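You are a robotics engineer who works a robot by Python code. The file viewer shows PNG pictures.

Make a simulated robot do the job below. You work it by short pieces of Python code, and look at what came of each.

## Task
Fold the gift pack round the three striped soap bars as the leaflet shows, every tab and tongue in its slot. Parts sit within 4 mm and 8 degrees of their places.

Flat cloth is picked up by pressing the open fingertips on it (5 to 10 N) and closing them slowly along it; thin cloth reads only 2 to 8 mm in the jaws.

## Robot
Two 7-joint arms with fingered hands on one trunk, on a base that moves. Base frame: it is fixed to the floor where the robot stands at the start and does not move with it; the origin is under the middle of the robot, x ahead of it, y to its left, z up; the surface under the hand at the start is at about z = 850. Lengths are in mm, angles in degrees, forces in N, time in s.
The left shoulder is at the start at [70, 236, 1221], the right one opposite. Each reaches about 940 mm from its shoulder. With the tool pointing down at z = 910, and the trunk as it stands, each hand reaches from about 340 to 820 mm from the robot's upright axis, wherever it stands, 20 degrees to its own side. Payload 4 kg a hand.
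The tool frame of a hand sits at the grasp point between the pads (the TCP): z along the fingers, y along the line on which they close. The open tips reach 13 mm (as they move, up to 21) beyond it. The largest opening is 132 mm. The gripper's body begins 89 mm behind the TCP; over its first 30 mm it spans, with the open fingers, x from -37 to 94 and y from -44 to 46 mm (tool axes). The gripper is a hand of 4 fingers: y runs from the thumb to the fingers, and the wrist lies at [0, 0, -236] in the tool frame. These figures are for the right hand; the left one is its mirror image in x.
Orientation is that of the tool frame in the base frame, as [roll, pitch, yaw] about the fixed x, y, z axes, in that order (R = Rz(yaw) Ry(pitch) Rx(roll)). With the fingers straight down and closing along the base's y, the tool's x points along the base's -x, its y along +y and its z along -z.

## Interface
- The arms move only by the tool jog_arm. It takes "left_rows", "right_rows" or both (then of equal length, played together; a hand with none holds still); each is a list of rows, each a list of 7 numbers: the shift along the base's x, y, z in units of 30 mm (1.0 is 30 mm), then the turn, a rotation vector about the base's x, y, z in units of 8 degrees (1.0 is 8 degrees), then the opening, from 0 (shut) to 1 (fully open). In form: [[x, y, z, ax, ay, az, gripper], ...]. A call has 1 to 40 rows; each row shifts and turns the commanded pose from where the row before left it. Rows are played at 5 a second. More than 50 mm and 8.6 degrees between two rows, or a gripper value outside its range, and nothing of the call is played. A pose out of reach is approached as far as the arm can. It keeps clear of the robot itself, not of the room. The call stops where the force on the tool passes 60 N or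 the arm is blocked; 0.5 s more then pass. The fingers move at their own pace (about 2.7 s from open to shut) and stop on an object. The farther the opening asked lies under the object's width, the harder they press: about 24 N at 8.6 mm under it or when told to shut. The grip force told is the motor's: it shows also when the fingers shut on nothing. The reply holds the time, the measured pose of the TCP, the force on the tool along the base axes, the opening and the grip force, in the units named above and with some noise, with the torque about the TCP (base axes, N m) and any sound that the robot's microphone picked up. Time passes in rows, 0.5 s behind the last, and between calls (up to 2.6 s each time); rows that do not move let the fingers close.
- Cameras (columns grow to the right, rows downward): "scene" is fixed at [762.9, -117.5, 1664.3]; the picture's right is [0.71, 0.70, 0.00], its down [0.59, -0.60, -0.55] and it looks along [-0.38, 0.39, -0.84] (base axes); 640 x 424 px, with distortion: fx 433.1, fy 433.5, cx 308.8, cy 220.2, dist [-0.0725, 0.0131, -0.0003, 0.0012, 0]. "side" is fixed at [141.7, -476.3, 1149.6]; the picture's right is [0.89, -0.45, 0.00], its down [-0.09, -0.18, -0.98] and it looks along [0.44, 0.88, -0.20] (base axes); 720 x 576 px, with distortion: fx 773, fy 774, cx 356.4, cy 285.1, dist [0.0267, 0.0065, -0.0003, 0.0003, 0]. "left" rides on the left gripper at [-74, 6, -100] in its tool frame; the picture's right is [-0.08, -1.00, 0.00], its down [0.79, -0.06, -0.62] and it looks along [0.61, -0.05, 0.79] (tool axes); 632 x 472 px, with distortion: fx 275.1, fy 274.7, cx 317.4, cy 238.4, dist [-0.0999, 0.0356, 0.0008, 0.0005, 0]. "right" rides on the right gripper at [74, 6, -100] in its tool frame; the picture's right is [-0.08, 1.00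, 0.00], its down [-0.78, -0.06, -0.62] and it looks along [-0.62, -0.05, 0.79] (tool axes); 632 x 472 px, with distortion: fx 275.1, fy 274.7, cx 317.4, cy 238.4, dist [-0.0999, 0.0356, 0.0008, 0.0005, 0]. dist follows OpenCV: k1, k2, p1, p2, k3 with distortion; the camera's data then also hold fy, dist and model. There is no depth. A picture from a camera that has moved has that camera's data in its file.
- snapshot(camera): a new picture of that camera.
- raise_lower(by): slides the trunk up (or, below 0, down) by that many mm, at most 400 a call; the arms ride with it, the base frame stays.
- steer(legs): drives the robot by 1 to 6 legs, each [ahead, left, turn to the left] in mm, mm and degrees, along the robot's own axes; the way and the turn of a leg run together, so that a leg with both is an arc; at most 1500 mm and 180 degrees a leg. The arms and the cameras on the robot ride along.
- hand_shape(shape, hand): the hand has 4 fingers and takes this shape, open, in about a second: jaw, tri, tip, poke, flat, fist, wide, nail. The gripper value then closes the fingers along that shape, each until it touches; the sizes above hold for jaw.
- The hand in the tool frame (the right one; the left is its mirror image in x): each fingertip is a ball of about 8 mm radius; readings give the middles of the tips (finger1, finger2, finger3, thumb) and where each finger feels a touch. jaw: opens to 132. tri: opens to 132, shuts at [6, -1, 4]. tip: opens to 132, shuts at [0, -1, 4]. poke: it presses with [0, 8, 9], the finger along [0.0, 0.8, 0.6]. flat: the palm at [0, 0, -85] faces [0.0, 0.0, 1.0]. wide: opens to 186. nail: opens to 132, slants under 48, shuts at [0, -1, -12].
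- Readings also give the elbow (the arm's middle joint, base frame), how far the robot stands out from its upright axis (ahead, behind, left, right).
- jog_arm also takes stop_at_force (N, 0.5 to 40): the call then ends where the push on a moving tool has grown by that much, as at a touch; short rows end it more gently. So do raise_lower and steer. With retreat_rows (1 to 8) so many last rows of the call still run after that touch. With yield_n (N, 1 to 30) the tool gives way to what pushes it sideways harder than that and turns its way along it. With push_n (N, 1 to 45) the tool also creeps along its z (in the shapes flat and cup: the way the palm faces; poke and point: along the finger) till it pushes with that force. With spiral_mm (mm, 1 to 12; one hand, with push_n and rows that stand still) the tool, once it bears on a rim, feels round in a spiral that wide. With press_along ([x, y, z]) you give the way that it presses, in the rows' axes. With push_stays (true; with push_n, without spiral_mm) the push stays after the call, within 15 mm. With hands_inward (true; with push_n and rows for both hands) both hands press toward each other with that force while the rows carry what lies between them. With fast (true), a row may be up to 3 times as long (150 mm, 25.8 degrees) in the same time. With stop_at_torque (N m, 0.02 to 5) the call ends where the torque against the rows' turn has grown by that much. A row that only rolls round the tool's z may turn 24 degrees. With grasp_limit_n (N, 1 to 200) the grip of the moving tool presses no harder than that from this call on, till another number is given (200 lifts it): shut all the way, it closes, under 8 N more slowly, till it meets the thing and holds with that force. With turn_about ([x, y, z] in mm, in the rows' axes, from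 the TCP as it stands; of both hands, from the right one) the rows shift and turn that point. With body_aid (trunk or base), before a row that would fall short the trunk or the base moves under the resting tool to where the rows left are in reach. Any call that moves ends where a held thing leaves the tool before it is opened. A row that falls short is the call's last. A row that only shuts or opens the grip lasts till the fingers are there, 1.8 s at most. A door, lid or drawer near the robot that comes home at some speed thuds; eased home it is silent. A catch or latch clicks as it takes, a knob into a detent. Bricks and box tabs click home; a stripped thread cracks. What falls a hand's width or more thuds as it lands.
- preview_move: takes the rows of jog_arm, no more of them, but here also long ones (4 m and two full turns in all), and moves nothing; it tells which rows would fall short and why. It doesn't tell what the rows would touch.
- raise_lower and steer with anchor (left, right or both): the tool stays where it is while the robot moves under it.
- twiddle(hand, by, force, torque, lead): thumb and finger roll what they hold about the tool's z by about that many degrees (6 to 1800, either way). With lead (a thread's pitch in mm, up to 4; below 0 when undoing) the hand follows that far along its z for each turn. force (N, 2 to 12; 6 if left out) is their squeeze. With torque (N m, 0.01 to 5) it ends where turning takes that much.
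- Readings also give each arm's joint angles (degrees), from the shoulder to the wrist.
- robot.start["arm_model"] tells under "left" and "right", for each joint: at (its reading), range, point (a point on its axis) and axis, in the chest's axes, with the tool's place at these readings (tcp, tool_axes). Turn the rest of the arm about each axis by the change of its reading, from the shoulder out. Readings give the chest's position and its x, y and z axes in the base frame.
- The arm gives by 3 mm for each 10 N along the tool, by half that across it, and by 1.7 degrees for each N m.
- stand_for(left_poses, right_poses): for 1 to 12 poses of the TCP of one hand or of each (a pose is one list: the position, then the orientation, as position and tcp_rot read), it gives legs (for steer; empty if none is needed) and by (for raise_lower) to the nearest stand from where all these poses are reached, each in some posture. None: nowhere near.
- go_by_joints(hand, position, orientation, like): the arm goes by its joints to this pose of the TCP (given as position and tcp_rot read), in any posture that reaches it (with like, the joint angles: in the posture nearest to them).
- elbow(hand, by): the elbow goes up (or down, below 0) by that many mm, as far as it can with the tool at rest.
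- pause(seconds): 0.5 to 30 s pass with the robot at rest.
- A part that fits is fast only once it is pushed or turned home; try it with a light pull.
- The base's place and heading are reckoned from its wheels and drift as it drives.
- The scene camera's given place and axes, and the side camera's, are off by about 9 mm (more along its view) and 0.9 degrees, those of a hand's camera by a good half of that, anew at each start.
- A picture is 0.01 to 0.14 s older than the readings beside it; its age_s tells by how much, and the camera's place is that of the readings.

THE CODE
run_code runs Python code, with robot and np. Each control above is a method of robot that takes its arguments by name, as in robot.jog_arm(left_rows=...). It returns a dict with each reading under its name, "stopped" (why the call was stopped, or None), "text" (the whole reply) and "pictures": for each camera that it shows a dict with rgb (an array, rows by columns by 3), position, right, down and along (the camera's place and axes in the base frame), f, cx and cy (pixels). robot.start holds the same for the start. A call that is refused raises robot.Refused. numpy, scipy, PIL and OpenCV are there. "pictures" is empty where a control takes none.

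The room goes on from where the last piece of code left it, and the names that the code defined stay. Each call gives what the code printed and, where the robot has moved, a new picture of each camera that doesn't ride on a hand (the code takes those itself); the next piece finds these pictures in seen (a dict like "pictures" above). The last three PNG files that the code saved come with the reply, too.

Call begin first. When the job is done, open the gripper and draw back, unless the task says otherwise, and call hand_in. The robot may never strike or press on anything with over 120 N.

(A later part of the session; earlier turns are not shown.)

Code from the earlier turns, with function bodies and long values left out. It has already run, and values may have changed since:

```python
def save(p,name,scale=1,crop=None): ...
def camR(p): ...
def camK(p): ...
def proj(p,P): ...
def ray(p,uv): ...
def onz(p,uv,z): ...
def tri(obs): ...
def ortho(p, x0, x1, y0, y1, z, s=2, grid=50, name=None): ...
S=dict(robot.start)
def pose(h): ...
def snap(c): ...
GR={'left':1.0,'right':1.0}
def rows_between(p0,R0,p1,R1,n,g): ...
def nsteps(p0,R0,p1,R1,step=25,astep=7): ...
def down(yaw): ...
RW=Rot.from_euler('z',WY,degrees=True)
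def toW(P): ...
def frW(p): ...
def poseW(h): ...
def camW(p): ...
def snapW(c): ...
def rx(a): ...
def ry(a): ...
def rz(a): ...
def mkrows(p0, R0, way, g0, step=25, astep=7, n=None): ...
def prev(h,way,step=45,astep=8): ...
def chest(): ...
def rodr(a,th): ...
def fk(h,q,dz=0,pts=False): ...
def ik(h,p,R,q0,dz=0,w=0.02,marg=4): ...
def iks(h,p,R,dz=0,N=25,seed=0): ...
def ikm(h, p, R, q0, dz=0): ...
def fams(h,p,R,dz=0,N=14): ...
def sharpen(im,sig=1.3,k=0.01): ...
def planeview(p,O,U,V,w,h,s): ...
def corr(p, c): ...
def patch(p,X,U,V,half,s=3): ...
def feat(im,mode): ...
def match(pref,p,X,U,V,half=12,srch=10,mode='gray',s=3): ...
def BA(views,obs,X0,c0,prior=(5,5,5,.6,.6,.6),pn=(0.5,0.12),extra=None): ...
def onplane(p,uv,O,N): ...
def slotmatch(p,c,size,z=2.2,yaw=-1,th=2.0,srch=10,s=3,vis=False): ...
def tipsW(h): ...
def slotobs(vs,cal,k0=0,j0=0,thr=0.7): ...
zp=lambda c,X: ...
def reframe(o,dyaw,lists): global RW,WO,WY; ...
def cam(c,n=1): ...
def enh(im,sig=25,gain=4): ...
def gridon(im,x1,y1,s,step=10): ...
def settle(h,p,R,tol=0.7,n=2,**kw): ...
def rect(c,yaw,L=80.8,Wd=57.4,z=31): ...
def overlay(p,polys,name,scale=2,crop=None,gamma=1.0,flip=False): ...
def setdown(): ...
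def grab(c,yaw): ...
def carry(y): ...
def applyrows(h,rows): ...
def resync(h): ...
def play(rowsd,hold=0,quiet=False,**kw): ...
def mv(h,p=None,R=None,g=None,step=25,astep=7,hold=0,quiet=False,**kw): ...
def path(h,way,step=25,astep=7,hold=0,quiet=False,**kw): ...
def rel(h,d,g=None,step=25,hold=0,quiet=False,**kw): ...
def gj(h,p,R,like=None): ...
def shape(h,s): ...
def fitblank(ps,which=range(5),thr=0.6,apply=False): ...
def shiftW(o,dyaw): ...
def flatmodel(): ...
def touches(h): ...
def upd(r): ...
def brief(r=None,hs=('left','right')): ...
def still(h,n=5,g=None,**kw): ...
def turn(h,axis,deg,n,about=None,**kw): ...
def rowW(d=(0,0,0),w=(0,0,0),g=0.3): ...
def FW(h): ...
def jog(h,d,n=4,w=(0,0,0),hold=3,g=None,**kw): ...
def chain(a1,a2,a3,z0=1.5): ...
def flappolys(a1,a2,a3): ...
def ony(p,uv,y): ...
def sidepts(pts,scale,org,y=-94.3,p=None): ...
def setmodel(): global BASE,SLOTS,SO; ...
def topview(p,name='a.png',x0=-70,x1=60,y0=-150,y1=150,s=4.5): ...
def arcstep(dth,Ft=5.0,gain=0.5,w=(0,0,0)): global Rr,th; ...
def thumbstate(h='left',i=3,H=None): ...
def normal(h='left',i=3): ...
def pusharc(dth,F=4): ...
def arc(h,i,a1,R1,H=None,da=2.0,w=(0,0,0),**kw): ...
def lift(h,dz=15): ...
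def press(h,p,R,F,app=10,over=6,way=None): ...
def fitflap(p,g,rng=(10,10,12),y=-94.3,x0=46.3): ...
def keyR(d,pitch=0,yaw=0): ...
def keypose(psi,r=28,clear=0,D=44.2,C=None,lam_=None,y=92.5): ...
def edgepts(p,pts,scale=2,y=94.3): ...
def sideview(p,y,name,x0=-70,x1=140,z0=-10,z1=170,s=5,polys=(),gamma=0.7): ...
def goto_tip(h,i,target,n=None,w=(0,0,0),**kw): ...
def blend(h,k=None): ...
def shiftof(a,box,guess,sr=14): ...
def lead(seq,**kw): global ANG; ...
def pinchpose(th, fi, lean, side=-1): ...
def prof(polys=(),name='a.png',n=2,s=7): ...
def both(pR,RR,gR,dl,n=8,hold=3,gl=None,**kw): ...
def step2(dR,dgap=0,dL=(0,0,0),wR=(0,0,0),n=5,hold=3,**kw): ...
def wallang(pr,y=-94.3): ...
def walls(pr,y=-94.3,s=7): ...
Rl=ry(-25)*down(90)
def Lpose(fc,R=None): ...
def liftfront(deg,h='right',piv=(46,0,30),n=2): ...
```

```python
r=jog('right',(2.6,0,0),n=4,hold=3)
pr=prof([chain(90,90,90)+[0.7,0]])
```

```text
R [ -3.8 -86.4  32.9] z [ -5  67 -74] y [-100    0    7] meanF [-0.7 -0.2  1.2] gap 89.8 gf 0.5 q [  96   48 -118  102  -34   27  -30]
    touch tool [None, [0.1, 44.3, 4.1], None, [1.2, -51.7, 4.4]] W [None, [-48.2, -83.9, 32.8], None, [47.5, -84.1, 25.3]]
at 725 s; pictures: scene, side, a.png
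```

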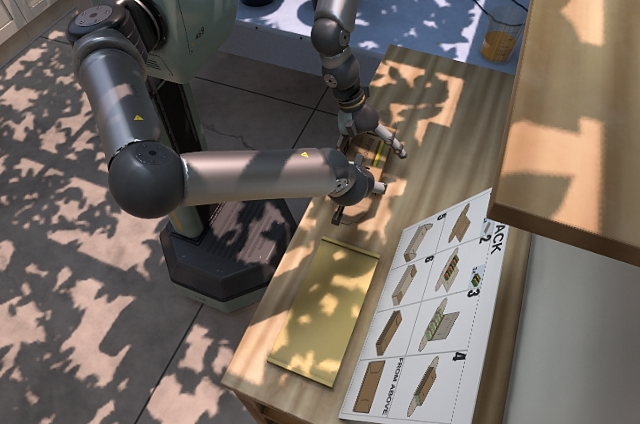

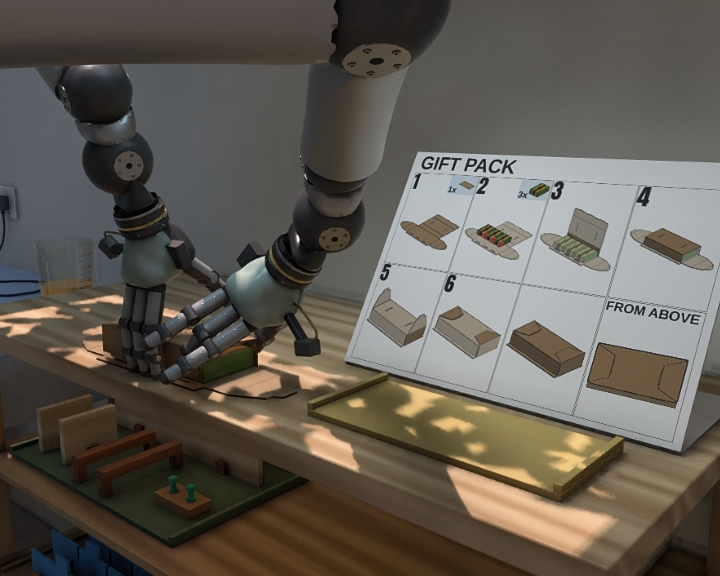

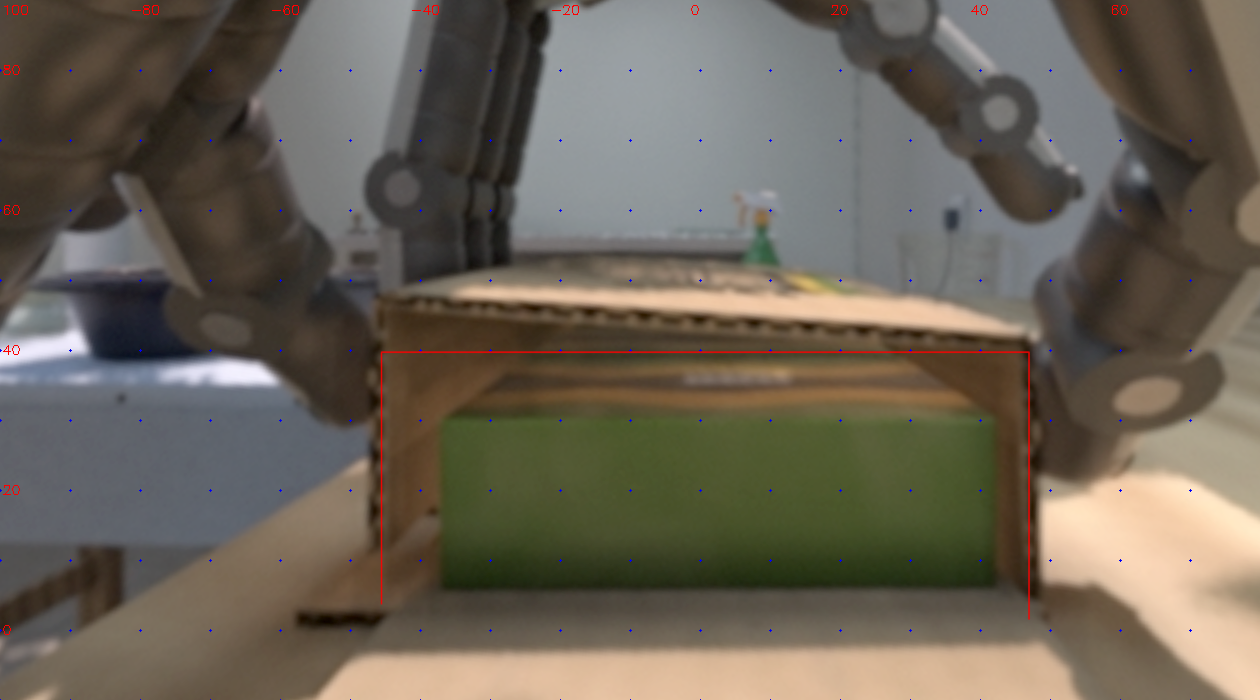

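```python
r=liftfront(-1.5,piv=(47,0,33),n=3)
pr=prof([chain(90,90,90)+[1.3,1]])
save(cam('side',3),'b.png',6,crop=(80,320,240,400))
```

```text
R [ -4.1 -86.3  32.4] z [ -4  67 -74] y [-100   -1    5] meanF [-0.3  0.3  0.6] gap 89.8 gf 0.7 q [  96   48 -118  103  -33   26  -31]
    touch tool [None, [0.2, 43.6, 5.0], None, [0.2, -52.4, 3.4]] W [None, [-47.9, -83.4, 30.6], None, [48.1, -83.9, 27.3]]
at 726 s; pictures: scene, side, a.png, b.png
```

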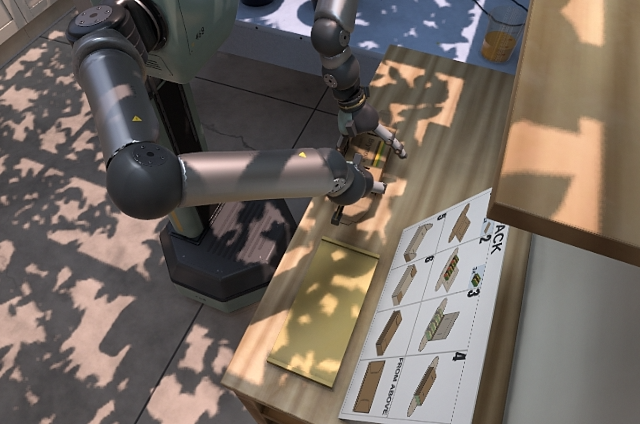

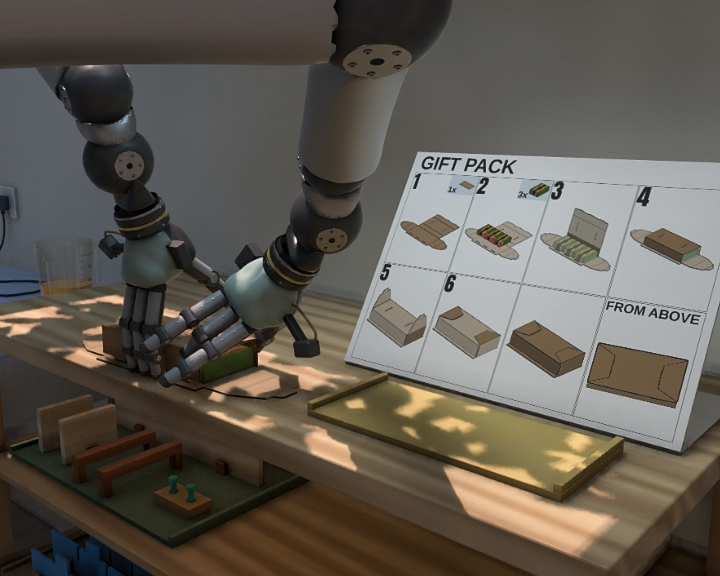

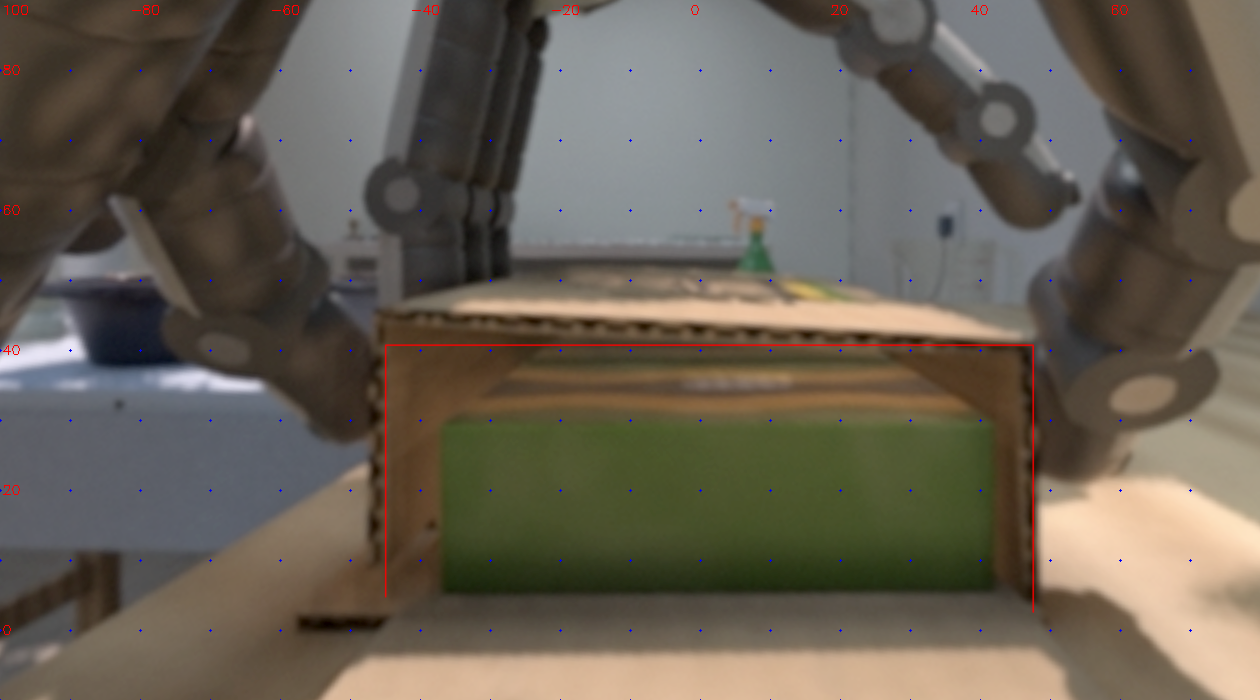

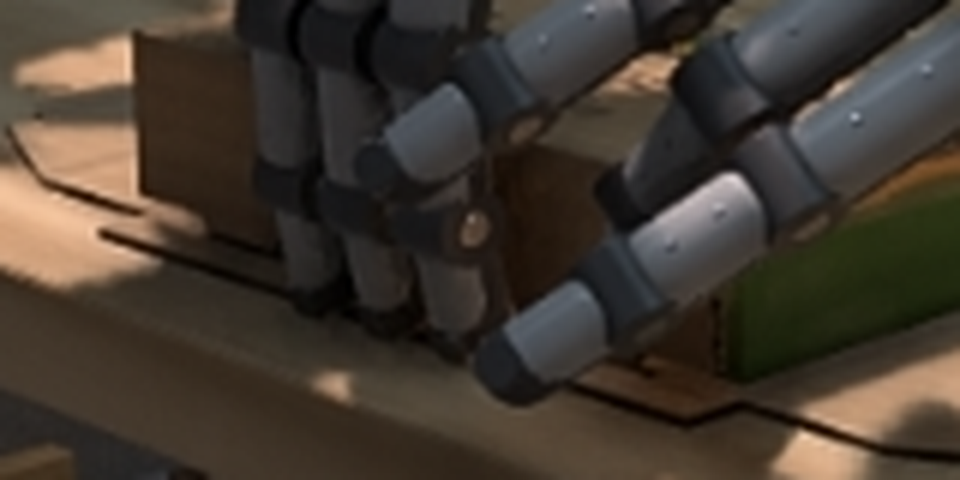

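```python
r=jog('right',(1.5,0,0),n=3,hold=3); brief(None,('left',))
pr=prof([chain(90,90,90)+[1.3,1]])
```

```text
R [ -2.1 -85.7  31.8] z [ -4  67 -74] y [-100   -1    5] meanF [-1.  -0.2  1.1] gap 90.3 gf 0.1 q [  96   48 -118  102  -33   26  -31]
    touch tool [None, [0.4, 43.9, 4.8], None, None] W [None, [-46.2, -83.1, 30.0], None, None]
L [10.  -9.3 41. ] z [ 37  -1 -93] y [-93   0 -37] meanF [ 1.6  1.8 27.6] gap 131.5 gf 0.1 q [ 118   -3 -128  107  -52   -5   18]
    touch tool [[-22.2, 75.9, 9.6], [0.6, 75.8, 10.0], [23.3, 75.6, 11.2], None] W [[-56.7, 12.8, 3.5], [-56.5, -10.0, 3.3], [-56.0, -32.7, 2.5], None]
at 728 s; pictures: scene, side, a.png
```

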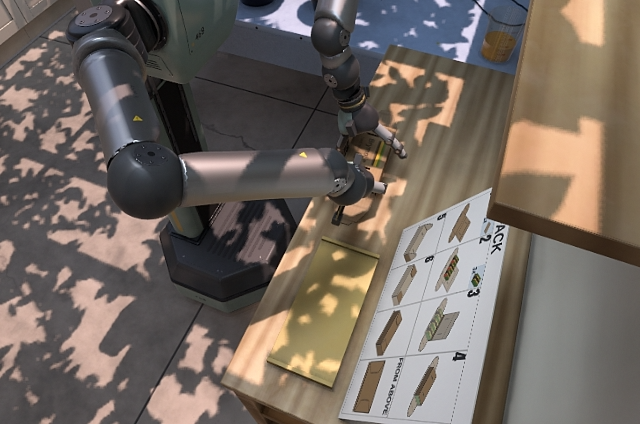

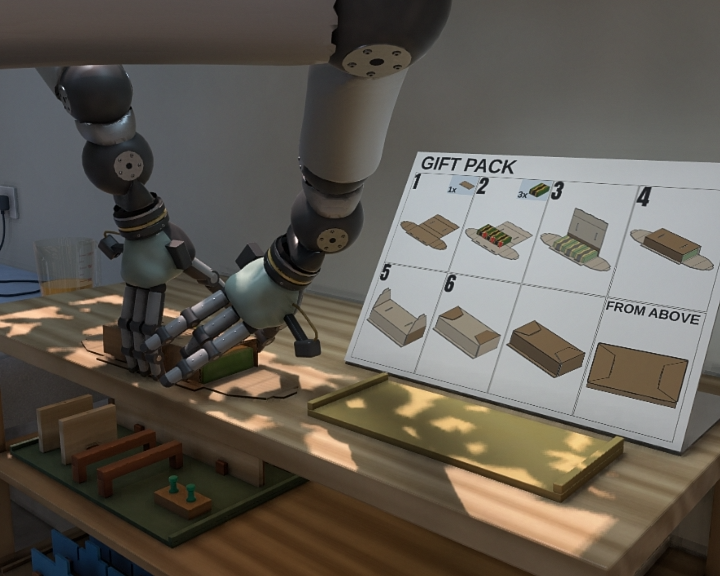

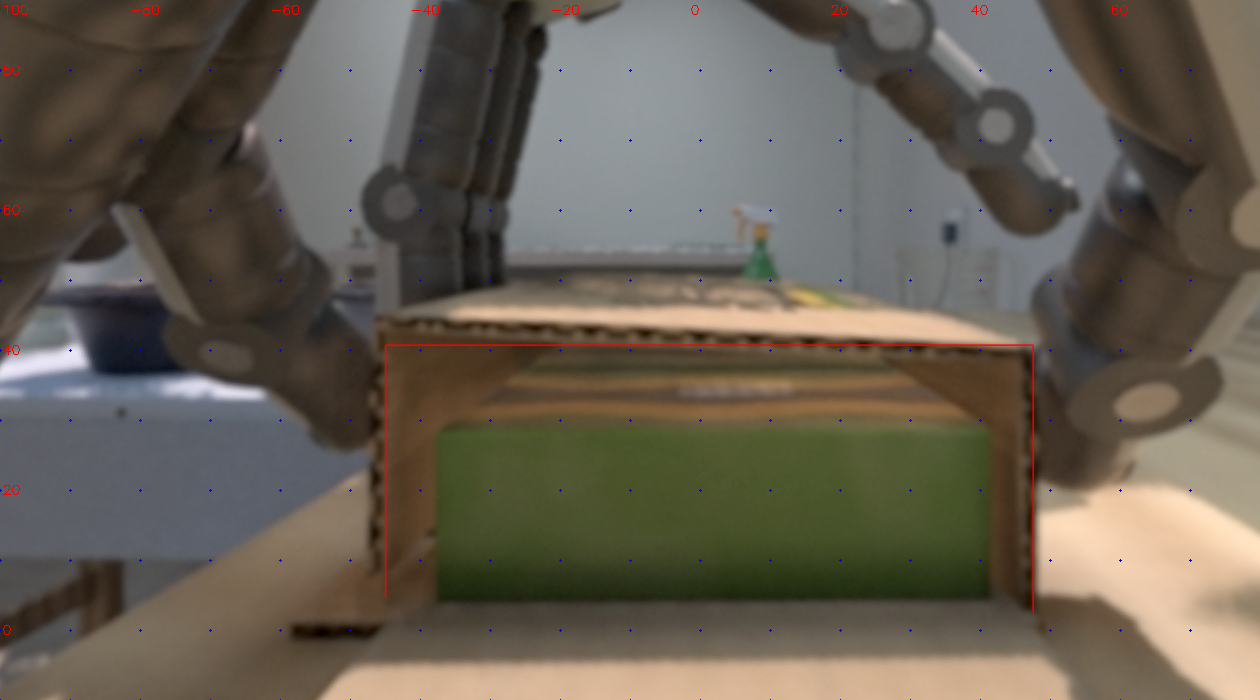

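```python
r=jog('right',(0.8,0,0),n=2,hold=2)
for i in range(4):
    r=liftfront(-0.9,piv=(47,0,36),n=3)
    if 'heard' in r['text']: break
    F=RW.inv().apply(S['right_mean force'])
    if F[2]>3: break
pr=prof([chain(90,90,90)+[1.0,0]])
```

```text
R [ -0.8 -84.9  32. ] z [ -4  67 -74] y [-100   -1    5] meanF [ 0.5 -0.1  0. ] gap 96.6 gf 0.1 q [  96   48 -117  102  -33   26  -31]
    touch tool [None, None, None, [0.0, -48.9, 3.7]] W [None, None, None, [48.0, -82.1, 27.0]]
R [ -2.  -86.1  30.3] z [ -2  67 -75] y [-100   -1    3] meanF [ 1.8  1.  -0.2] gap 94.3 gf 0.0 q [  96   48 -118  103  -33   25  -32]
    touch tool [None, [-0.5, 48.3, 6.5], None, [-0.6, -47.3, 3.4]] W [None, [-50.4, -81.7, 27.0], None, [45.3, -83.1, 26.9]]
R [ -2.5 -86.1  29.9] z [ -1  67 -75] y [-100   -1    1] meanF [1.4 0.2 0.2] gap 92.1 gf 0.0 q [  96   49 -118  104  -32   24  -32]
    touch tool [None, [0.0, 46.8, 4.6], None, [-0.4, -47.7, 4.1]] W [None, [-49.3, -83.3, 26.8], None, [45.2, -82.8, 26.8]]
R [ -0.9 -86.4  29.5] z [  0  67 -74] y [-100    0    0] meanF [ 1.5 -0.3  1. ] gap 92.7 gf 0.0 q [  96   49 -118  104  -32   23  -32]
    touch tool [None, [0.1, 47.8, 4.5], None, [0.0, -47.1, 4.2]] W [None, [-48.7, -83.7, 26.0], None, [46.2, -83.3, 26.5]]
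R [ -2.1 -84.5  29.3] z [  1  67 -74] y [-100    0   -2] meanF [0.6 0.  1. ] gap 91.7 gf 0.0 q [  96   50 -118  104  -31   22  -33]
    touch tool [None, [0.3, 46.8, 4.9], None, [-0.2, -47.7, 3.3]] W [None, [-48.8, -81.6, 24.4], None, [45.6, -82.0, 28.1]]
at 735 s; pictures: scene, side, a.png
```

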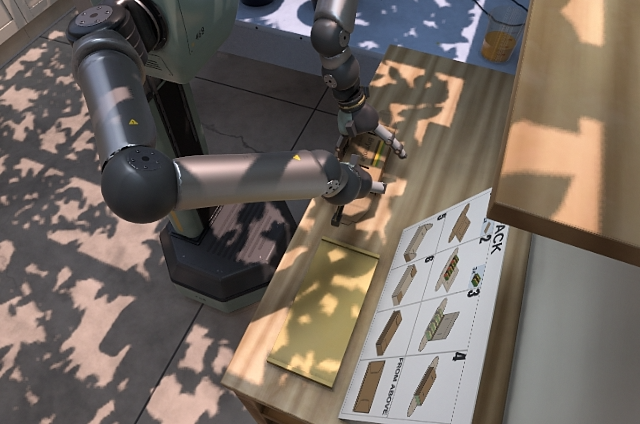

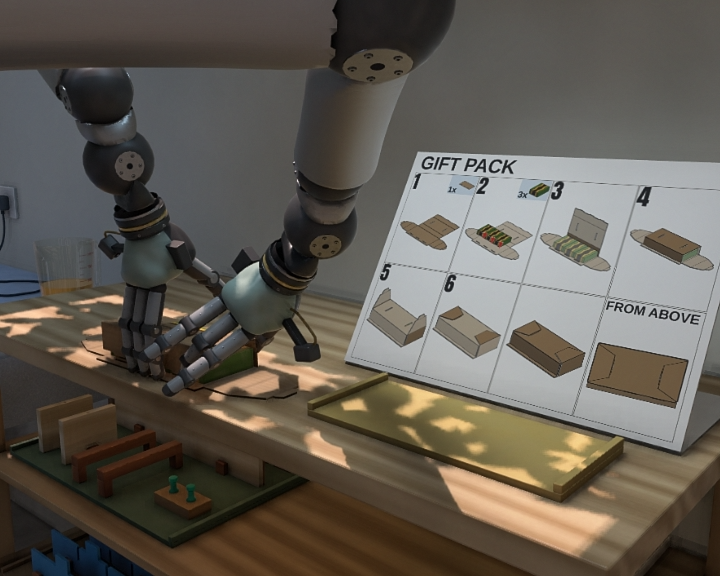

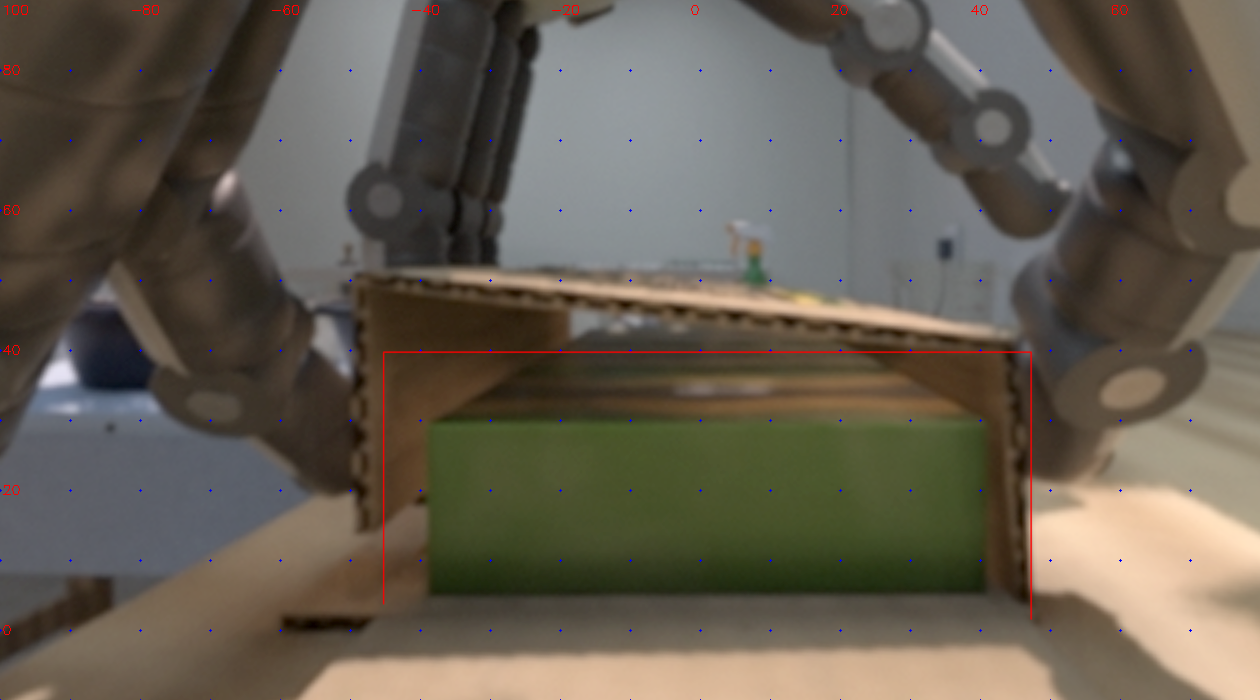

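```python
resync('left')
r=jog('left',(0,0,5),n=4,hold=1)
r=mv('left',Lpose((-62,-8,22)),Rl,step=4,quiet=True)
r=mv('left',Lpose((-64,-8,80)),Rl,step=10,quiet=True)
r=mv('left',Lpose((-28,-8,80)),Rl,step=10,hold=2)
brief(None,('right',))
pr=prof([chain(90,90,90)+[0,0]])
```

```text
L [ 8.7 -9.  41.4] z [ 39  -1 -92] y [-92   0 -39] F [-0.1  0.6 18.3] gap 131.2 gf 0.0 q [ 116   -2 -125  107  -56   -7   18]
    touch tool [[-23.4, 76.8, 9.8], [-0.6, 77.5, 9.3], [22.0, 77.1, 11.3], None] W [[-58.2, 14.3, 2.4], [-59.1, -8.5, 2.8], [-58.0, -31.1, 1.3], None]
  (resync left [  0.9   2.4 -10.7] )
L [  1.8  -5.6 105.1] z [ 46   0 -89] y [-89   0 -46] F [-0.5  0.2  0.2] gap 130.9 gf 0.1 q [ 123    0 -120  114  -61   -7   23]
Traceback (most recent call last):
  File "code113", line 4, in <module>
    r=mv('left',Lpose((-64,-8,80)),Rl,step=10,quiet=True)
  File "code33", line 33, in mv
    return play({h:rows},hold,quiet,**kw)
  File "code33", line 27, in play
    if moved and np.linalg.norm(S[h+'_force'])<2.5: blend(h)
                                                    ~~~~~^^^
  File "code72", line 8, in blend
    if far: brief(S['_last'],(h,)); raise RuntimeError('fell short')
                                    ^^^^^^^^^^^^^^^^^^^^^^^^^^^^^^^^
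RuntimeError: fell short
at 739 s; pictures: scene, side
```

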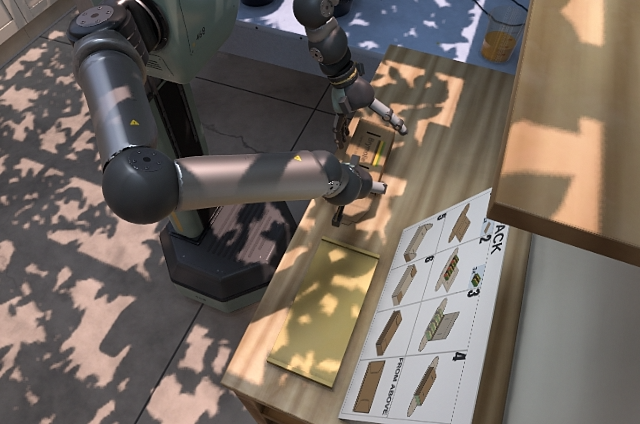

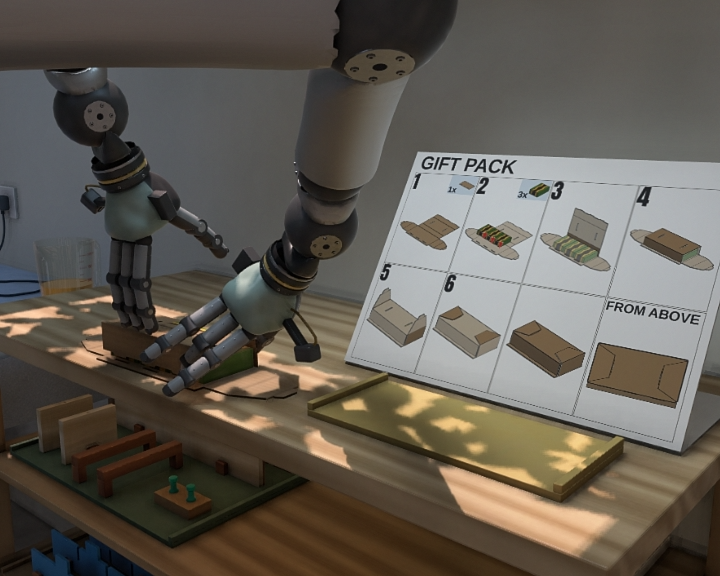

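```python
r=still('left',3,quiet=True); resync('left')
r=mv('left',Lpose((-62,-8,78)),Rl,step=10,quiet=True)
r=mv('left',Lpose((-28,-8,72)),Rl,step=10,hold=3)
print(tipsW('left').round(1))
brief(None,('right',))
pr=prof([chain(90,90,90)+[0,0]])
```

```text
L [ 37.3  -8.  106.6] z [ 42   0 -91] y [-91   0 -42] meanF [ 0.3 -0.1 -0.1] gap 130.9 gf 0.2 q [ 122    1 -122  106  -59   -2   15]
[[-27.8  15.5  70.6]
 [-27.5  -7.6  70.9]
 [-27.2 -31.3  71.3]
 [107.2  -8.1 134.5]]
R [ -2.1 -85.3  26.6] z [  1  67 -74] y [-100   -1   -2] meanF [0.4 0.4 0.2] gap 92.5 gf 0.1 q [  96   50 -118  105  -32   22  -33]
    touch tool [None, [0.2, 47.7, 4.9], None, [0.7, -48.0, 2.8]] W [None, [-49.8, -82.5, 21.8], None, [45.9, -83.5, 25.0]]
at 742 s; pictures: scene, side, a.png
```

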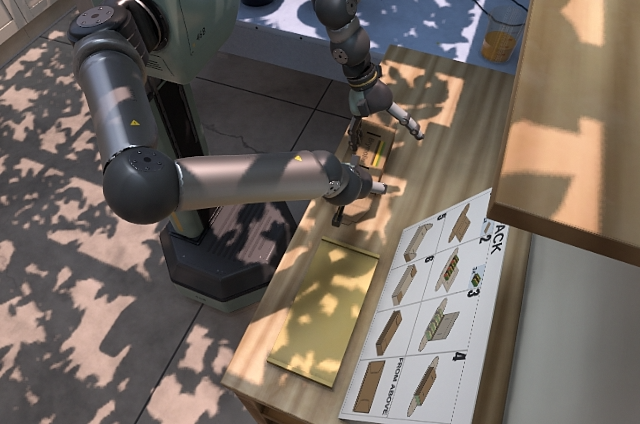

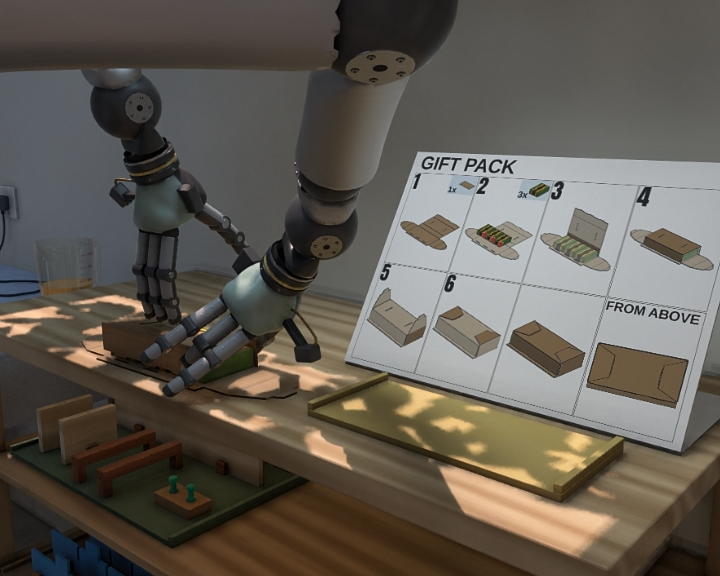

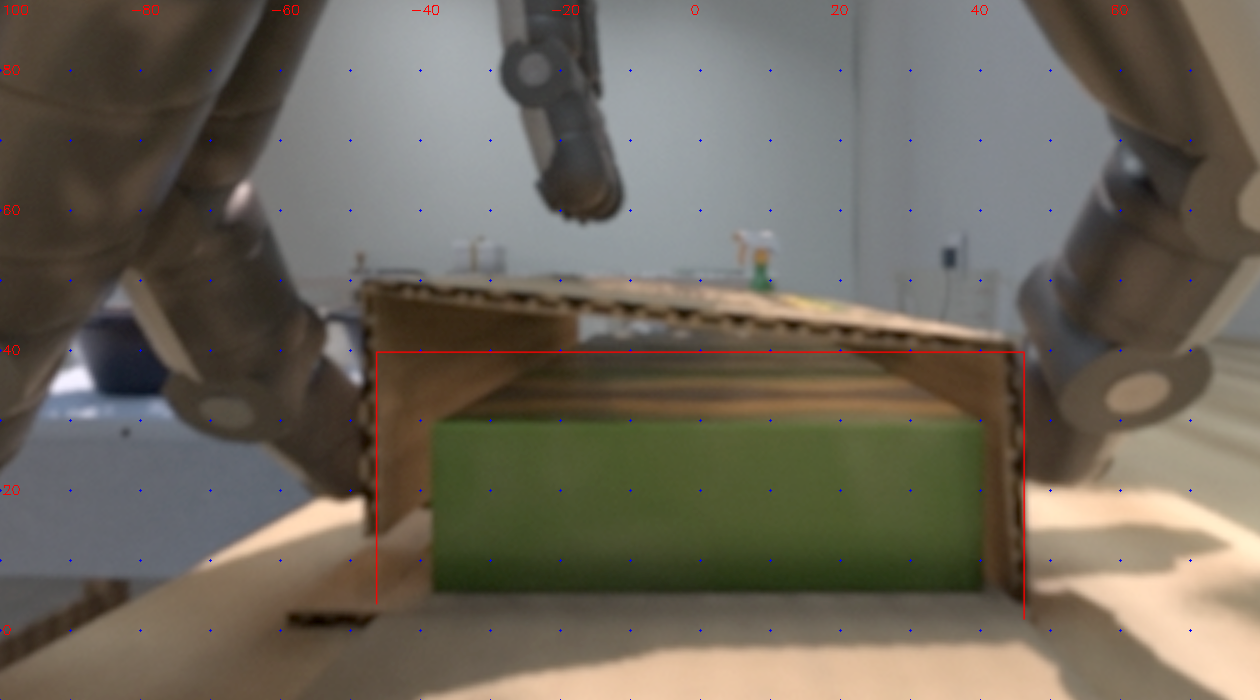

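```python
r=mv('left',Lpose((-28,-8,55.5)),Rl,step=3,hold=3)
r=jog('left',(0.5,0,-2.2),n=3,hold=3); print(tipsW('left').round(1)); brief(None,('right',))
pr=prof([chain(90,90,90)+[0,0]])
```

```text
L [37.2 -8.6 92.3] z [ 42   0 -91] y [-91   0 -42] meanF [ 0.5 -0.1  1.3] gap 130.9 gf 0.1 q [ 120    1 -122  106  -58   -4   15]
    touch tool [None, [0.5, 80.4, 10.6], None, None] W [None, [-31.1, -9.0, 48.7], None, None]
L [37.4 -7.  89.3] z [ 42   0 -91] y [-91   0 -42] meanF [-0.4  0.3  1.7] gap 130.9 gf 0.3 q [ 120    1 -123  106  -58   -4   14]
    touch tool [None, [0.1, 81.8, 10.8], None, None] W [None, [-32.2, -7.0, 44.9], None, None]
[[-27.7  16.5  53.5]
 [-27.5  -6.6  53.8]
 [-27.1 -30.3  54.1]
 [107.4  -7.1 117.1]]
R [ -1.9 -85.4  26.7] z [  1  67 -74] y [-100    0   -2] meanF [ 0.1  0.3 -0.3] gap 92.5 gf 0.0 q [  96   50 -118  105  -31   22  -33]
    touch tool [None, [0.6, 47.2, 4.5], None, [-0.1, -47.3, 4.6]] W [None, [-49.1, -83.0, 21.9], None, [45.4, -82.0, 24.5]]
at 745 s; pictures: scene, side, a.png
```

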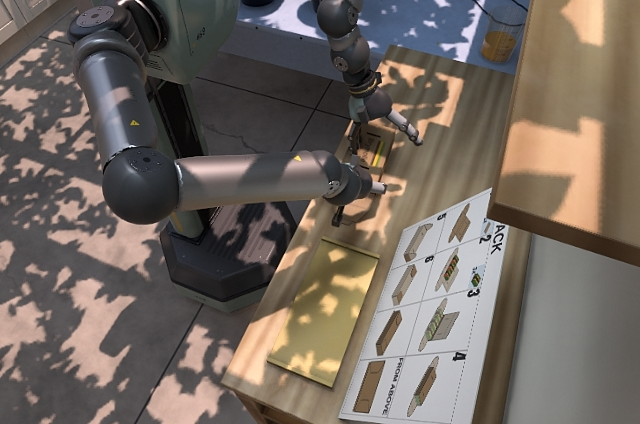

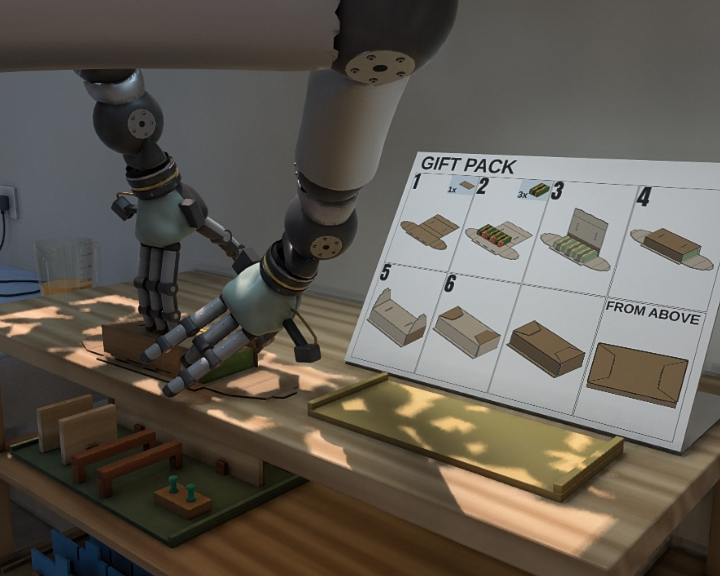

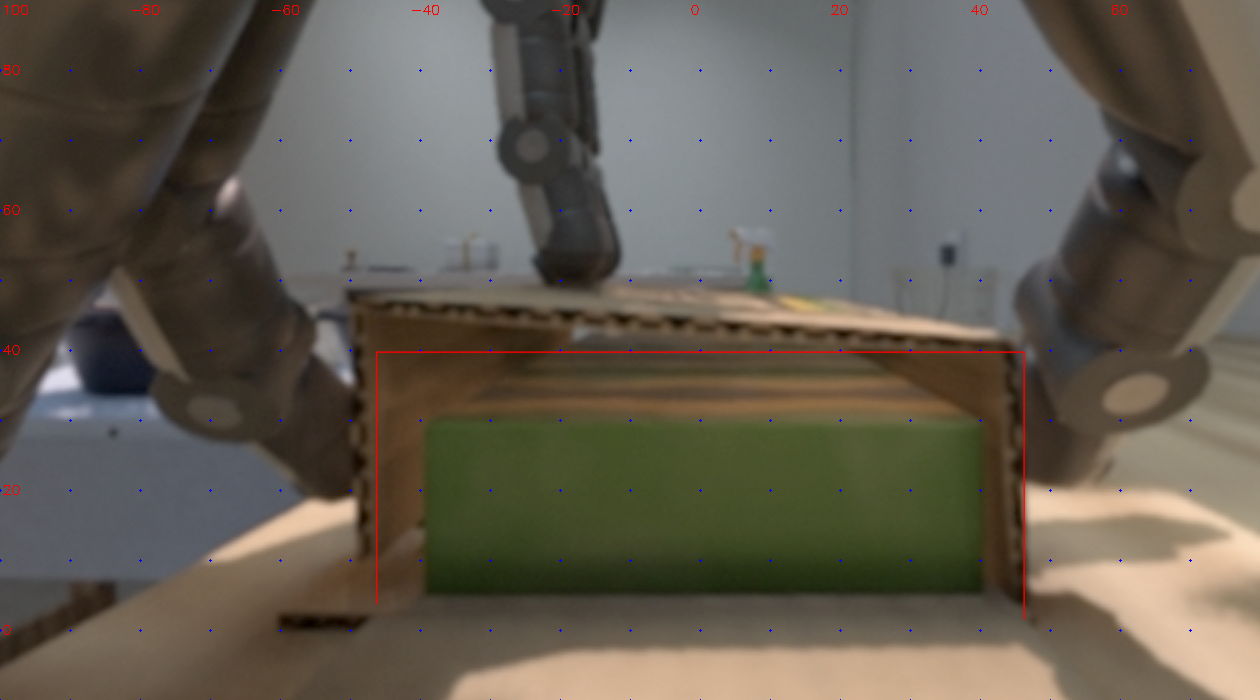

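```python
r=step2((0.9,0,-1.0),0,(1.3,0,0),wR=(0,6,0),n=6)
pr=prof([chain(90,90,90)+[0,0]])
```

```text
R [ -0.6 -83.6  25.3] z [ -7  67 -74] y [-100    0    8] meanF [ 0.3 -0.7 -0. ] gap 93.7 gf 0.0 q [  95   47 -117  100  -34   28  -30]
    touch tool [None, [0.0, 47.7, 4.7], None, [1.3, -48.1, 3.3]] W [None, [-48.5, -80.7, 25.8], None, [47.0, -82.2, 17.9]]
L [38.8 -9.1 89. ] z [ 42   0 -91] y [-91   0 -42] meanF [-0.4  0.2  1.7] gap 131.2 gf 0.0 q [ 120    0 -123  105  -58   -4   14]
    touch tool [[-22.4, 80.3, 10.9], None, None, None] W [[-29.3, 13.5, 45.1], None, None, None]
tips R [[-55.27278606648413, -79.85582211041158, 26.01823588555601], [55.07107675162966, -81.68971046133828, 18.207423386614412]] L [[-26.1, -8.6, 53.5], [108.8, -9.1, 116.8]]
at 748 s; pictures: scene, side, a.png
```

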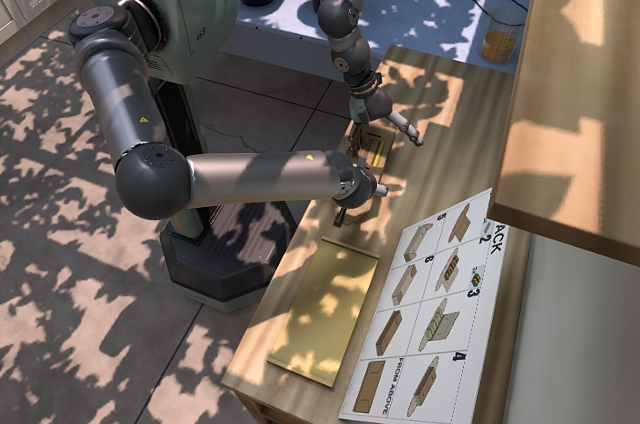

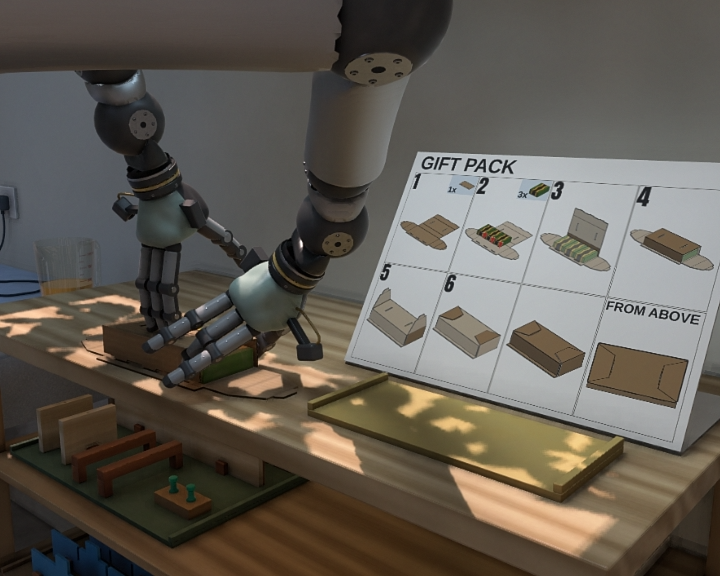

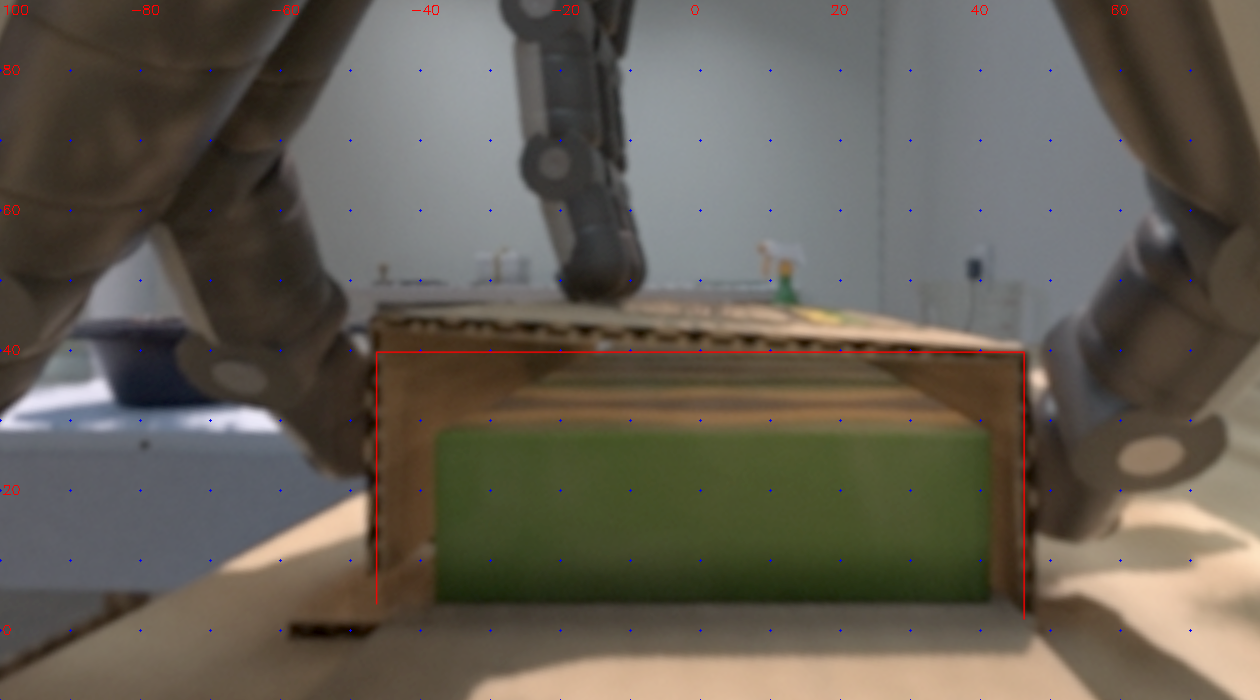

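```python
r=step2((0.8,0,0),0,(0.8,0,-1.0),wR=(0,2,0),n=4)
pr=prof([chain(90,90,90)+[0,0]],name='b.png')
for i in range(4):
    r=jog('left',(0,0,-1.2),n=2,hold=3)
    if 'heard' in r['text'] or RW.inv().apply(S['left_mean force'])[2]>4: break
pr=prof([chain(90,90,90)+[0,0]])
```

```text
R [ -0.5 -83.8  25.6] z [ -9  67 -74] y [-99   0  11] meanF [ 0.7 -0.2  0.6] gap 92.9 gf 0.0 q [  95   46 -117   99  -35   30  -30]
    touch tool [None, [0.4, 47.5, 5.1], None, [1.4, -48.3, 5.3]] W [None, [-48.1, -81.0, 27.0], None, [46.9, -81.1, 15.2]]
L [39.4 -7.8 89.1] z [ 42   0 -91] y [-91   0 -42] meanF [0.2 0.2 2.2] gap 131.3 gf 0.1 q [ 120    1 -123  105  -58   -3   14]
    touch tool [None, [-0.2, 81.6, 11.8], None, None] W [None, [-29.8, -7.4, 44.3], None, None]
tips R [[-54.584514797857324, -80.62034013069372, 27.934960334877], [55.34153935473089, -80.70526308832079, 16.59364618996795]] L [[-26.4, -7.7, 53.0], [109.5, -7.8, 116.5]]
L [39.5 -8.5 87.1] z [ 42   0 -91] y [-91   0 -42] meanF [-0.5  0.   1.9] gap 131.2 gf 0.1 q [ 119    1 -123  105  -58   -3   14]
    touch tool [[-22.5, 81.3, 11.8], None, None, None] W [[-29.4, 14.1, 42.4], None, None, None]
L [39.2 -9.3 85.9] z [ 42   0 -91] y [-91   0 -42] meanF [0.  0.  2.2] gap 131.2 gf 0.1 q [ 119    0 -123  105  -58   -4   14]
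    touch tool [None, [0.1, 81.2, 11.6], None, None] W [None, [-29.7, -9.3, 41.4], None, None]
L [38.9 -9.5 85.5] z [ 42   0 -91] y [-91   0 -42] meanF [0.3 0.5 2.3] gap 131.1 gf 0.2 q [ 119    0 -123  105  -58   -4   14]
    touch tool [None, [-0.1, 81.3, 10.8], None, None] W [None, [-30.4, -9.1, 41.7], None, None]
   > heard: click, click, click
at 754 s; pictures: scene, side, b.png, a.png
```

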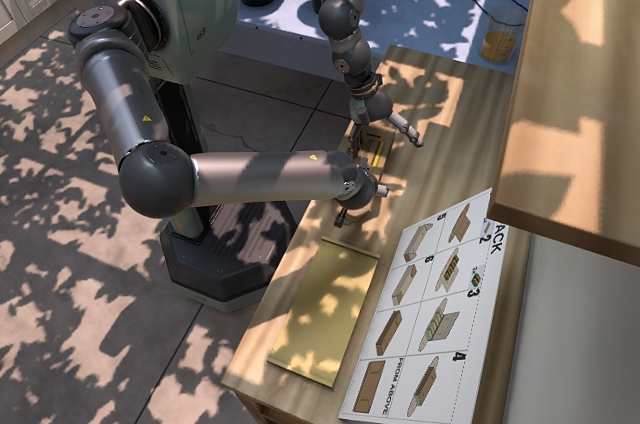

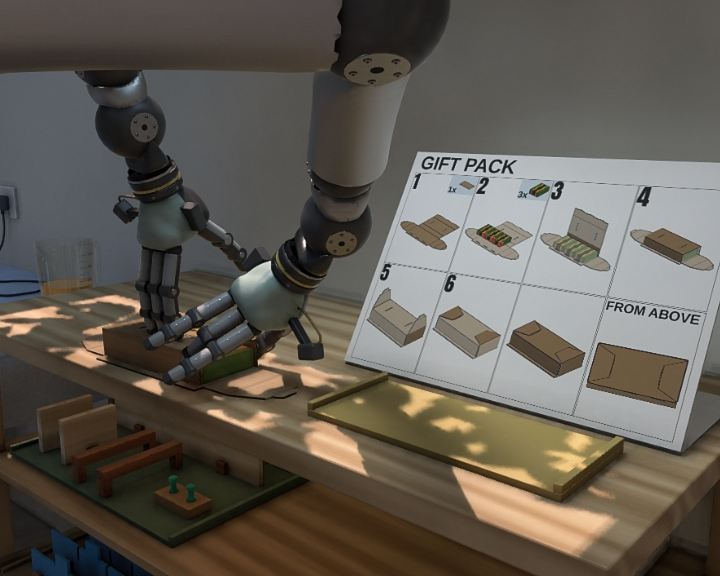

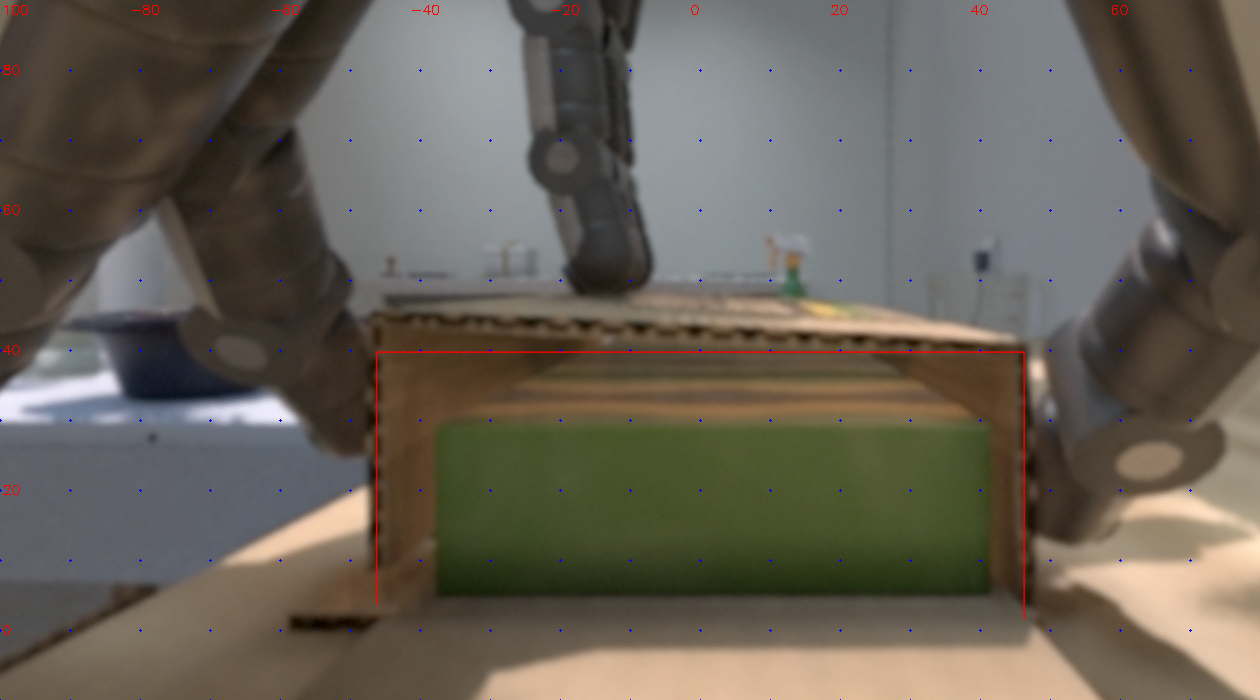

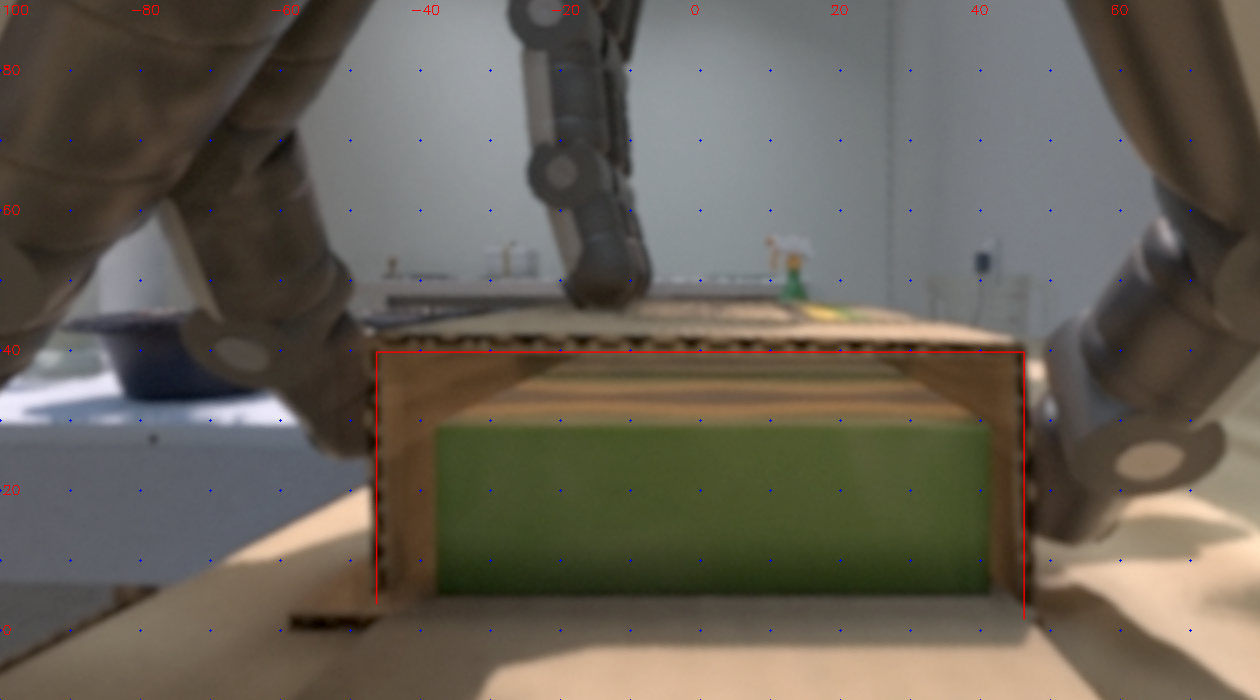

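```python
r=jog('left',(0,0,-3.5),n=4,hold=4)
r=still('right',6,g=116/132,grasp_limit_n=10)
if r['stopped']: r=still('right',6,g=116/132)
r=jog('left',(0,0,15),n=6,hold=2)
pr=prof([chain(90,90,90)+[0,0]])
```

```text
L [38.8 -8.8 83.8] z [ 41   0 -91] y [-91   0 -41] meanF [-0.1  0.7  7. ] gap 131.6 gf 0.1 q [ 119    0 -123  104  -58   -3   13]
    touch tool [[-22.3, 81.0, 11.2], None, None, None] W [[-30.4, 13.8, 40.4], None, None, None]
R [ -0.4 -83.6  25.6] z [ -9  67 -74] y [-99  -1  12] meanF [-0.4 -0.2 -0.1] gap 117.3 gf 0.1 q [  95   46 -117   99  -35   30  -30]
L [39.6 -8.5 96.1] z [ 42   0 -91] y [-91   0 -42] meanF [-0.5 -0.1  0.1] gap 131.7 gf 0.1 q [ 121    1 -123  106  -58   -3   14]
at 760 s; pictures: scene, side, a.png
```

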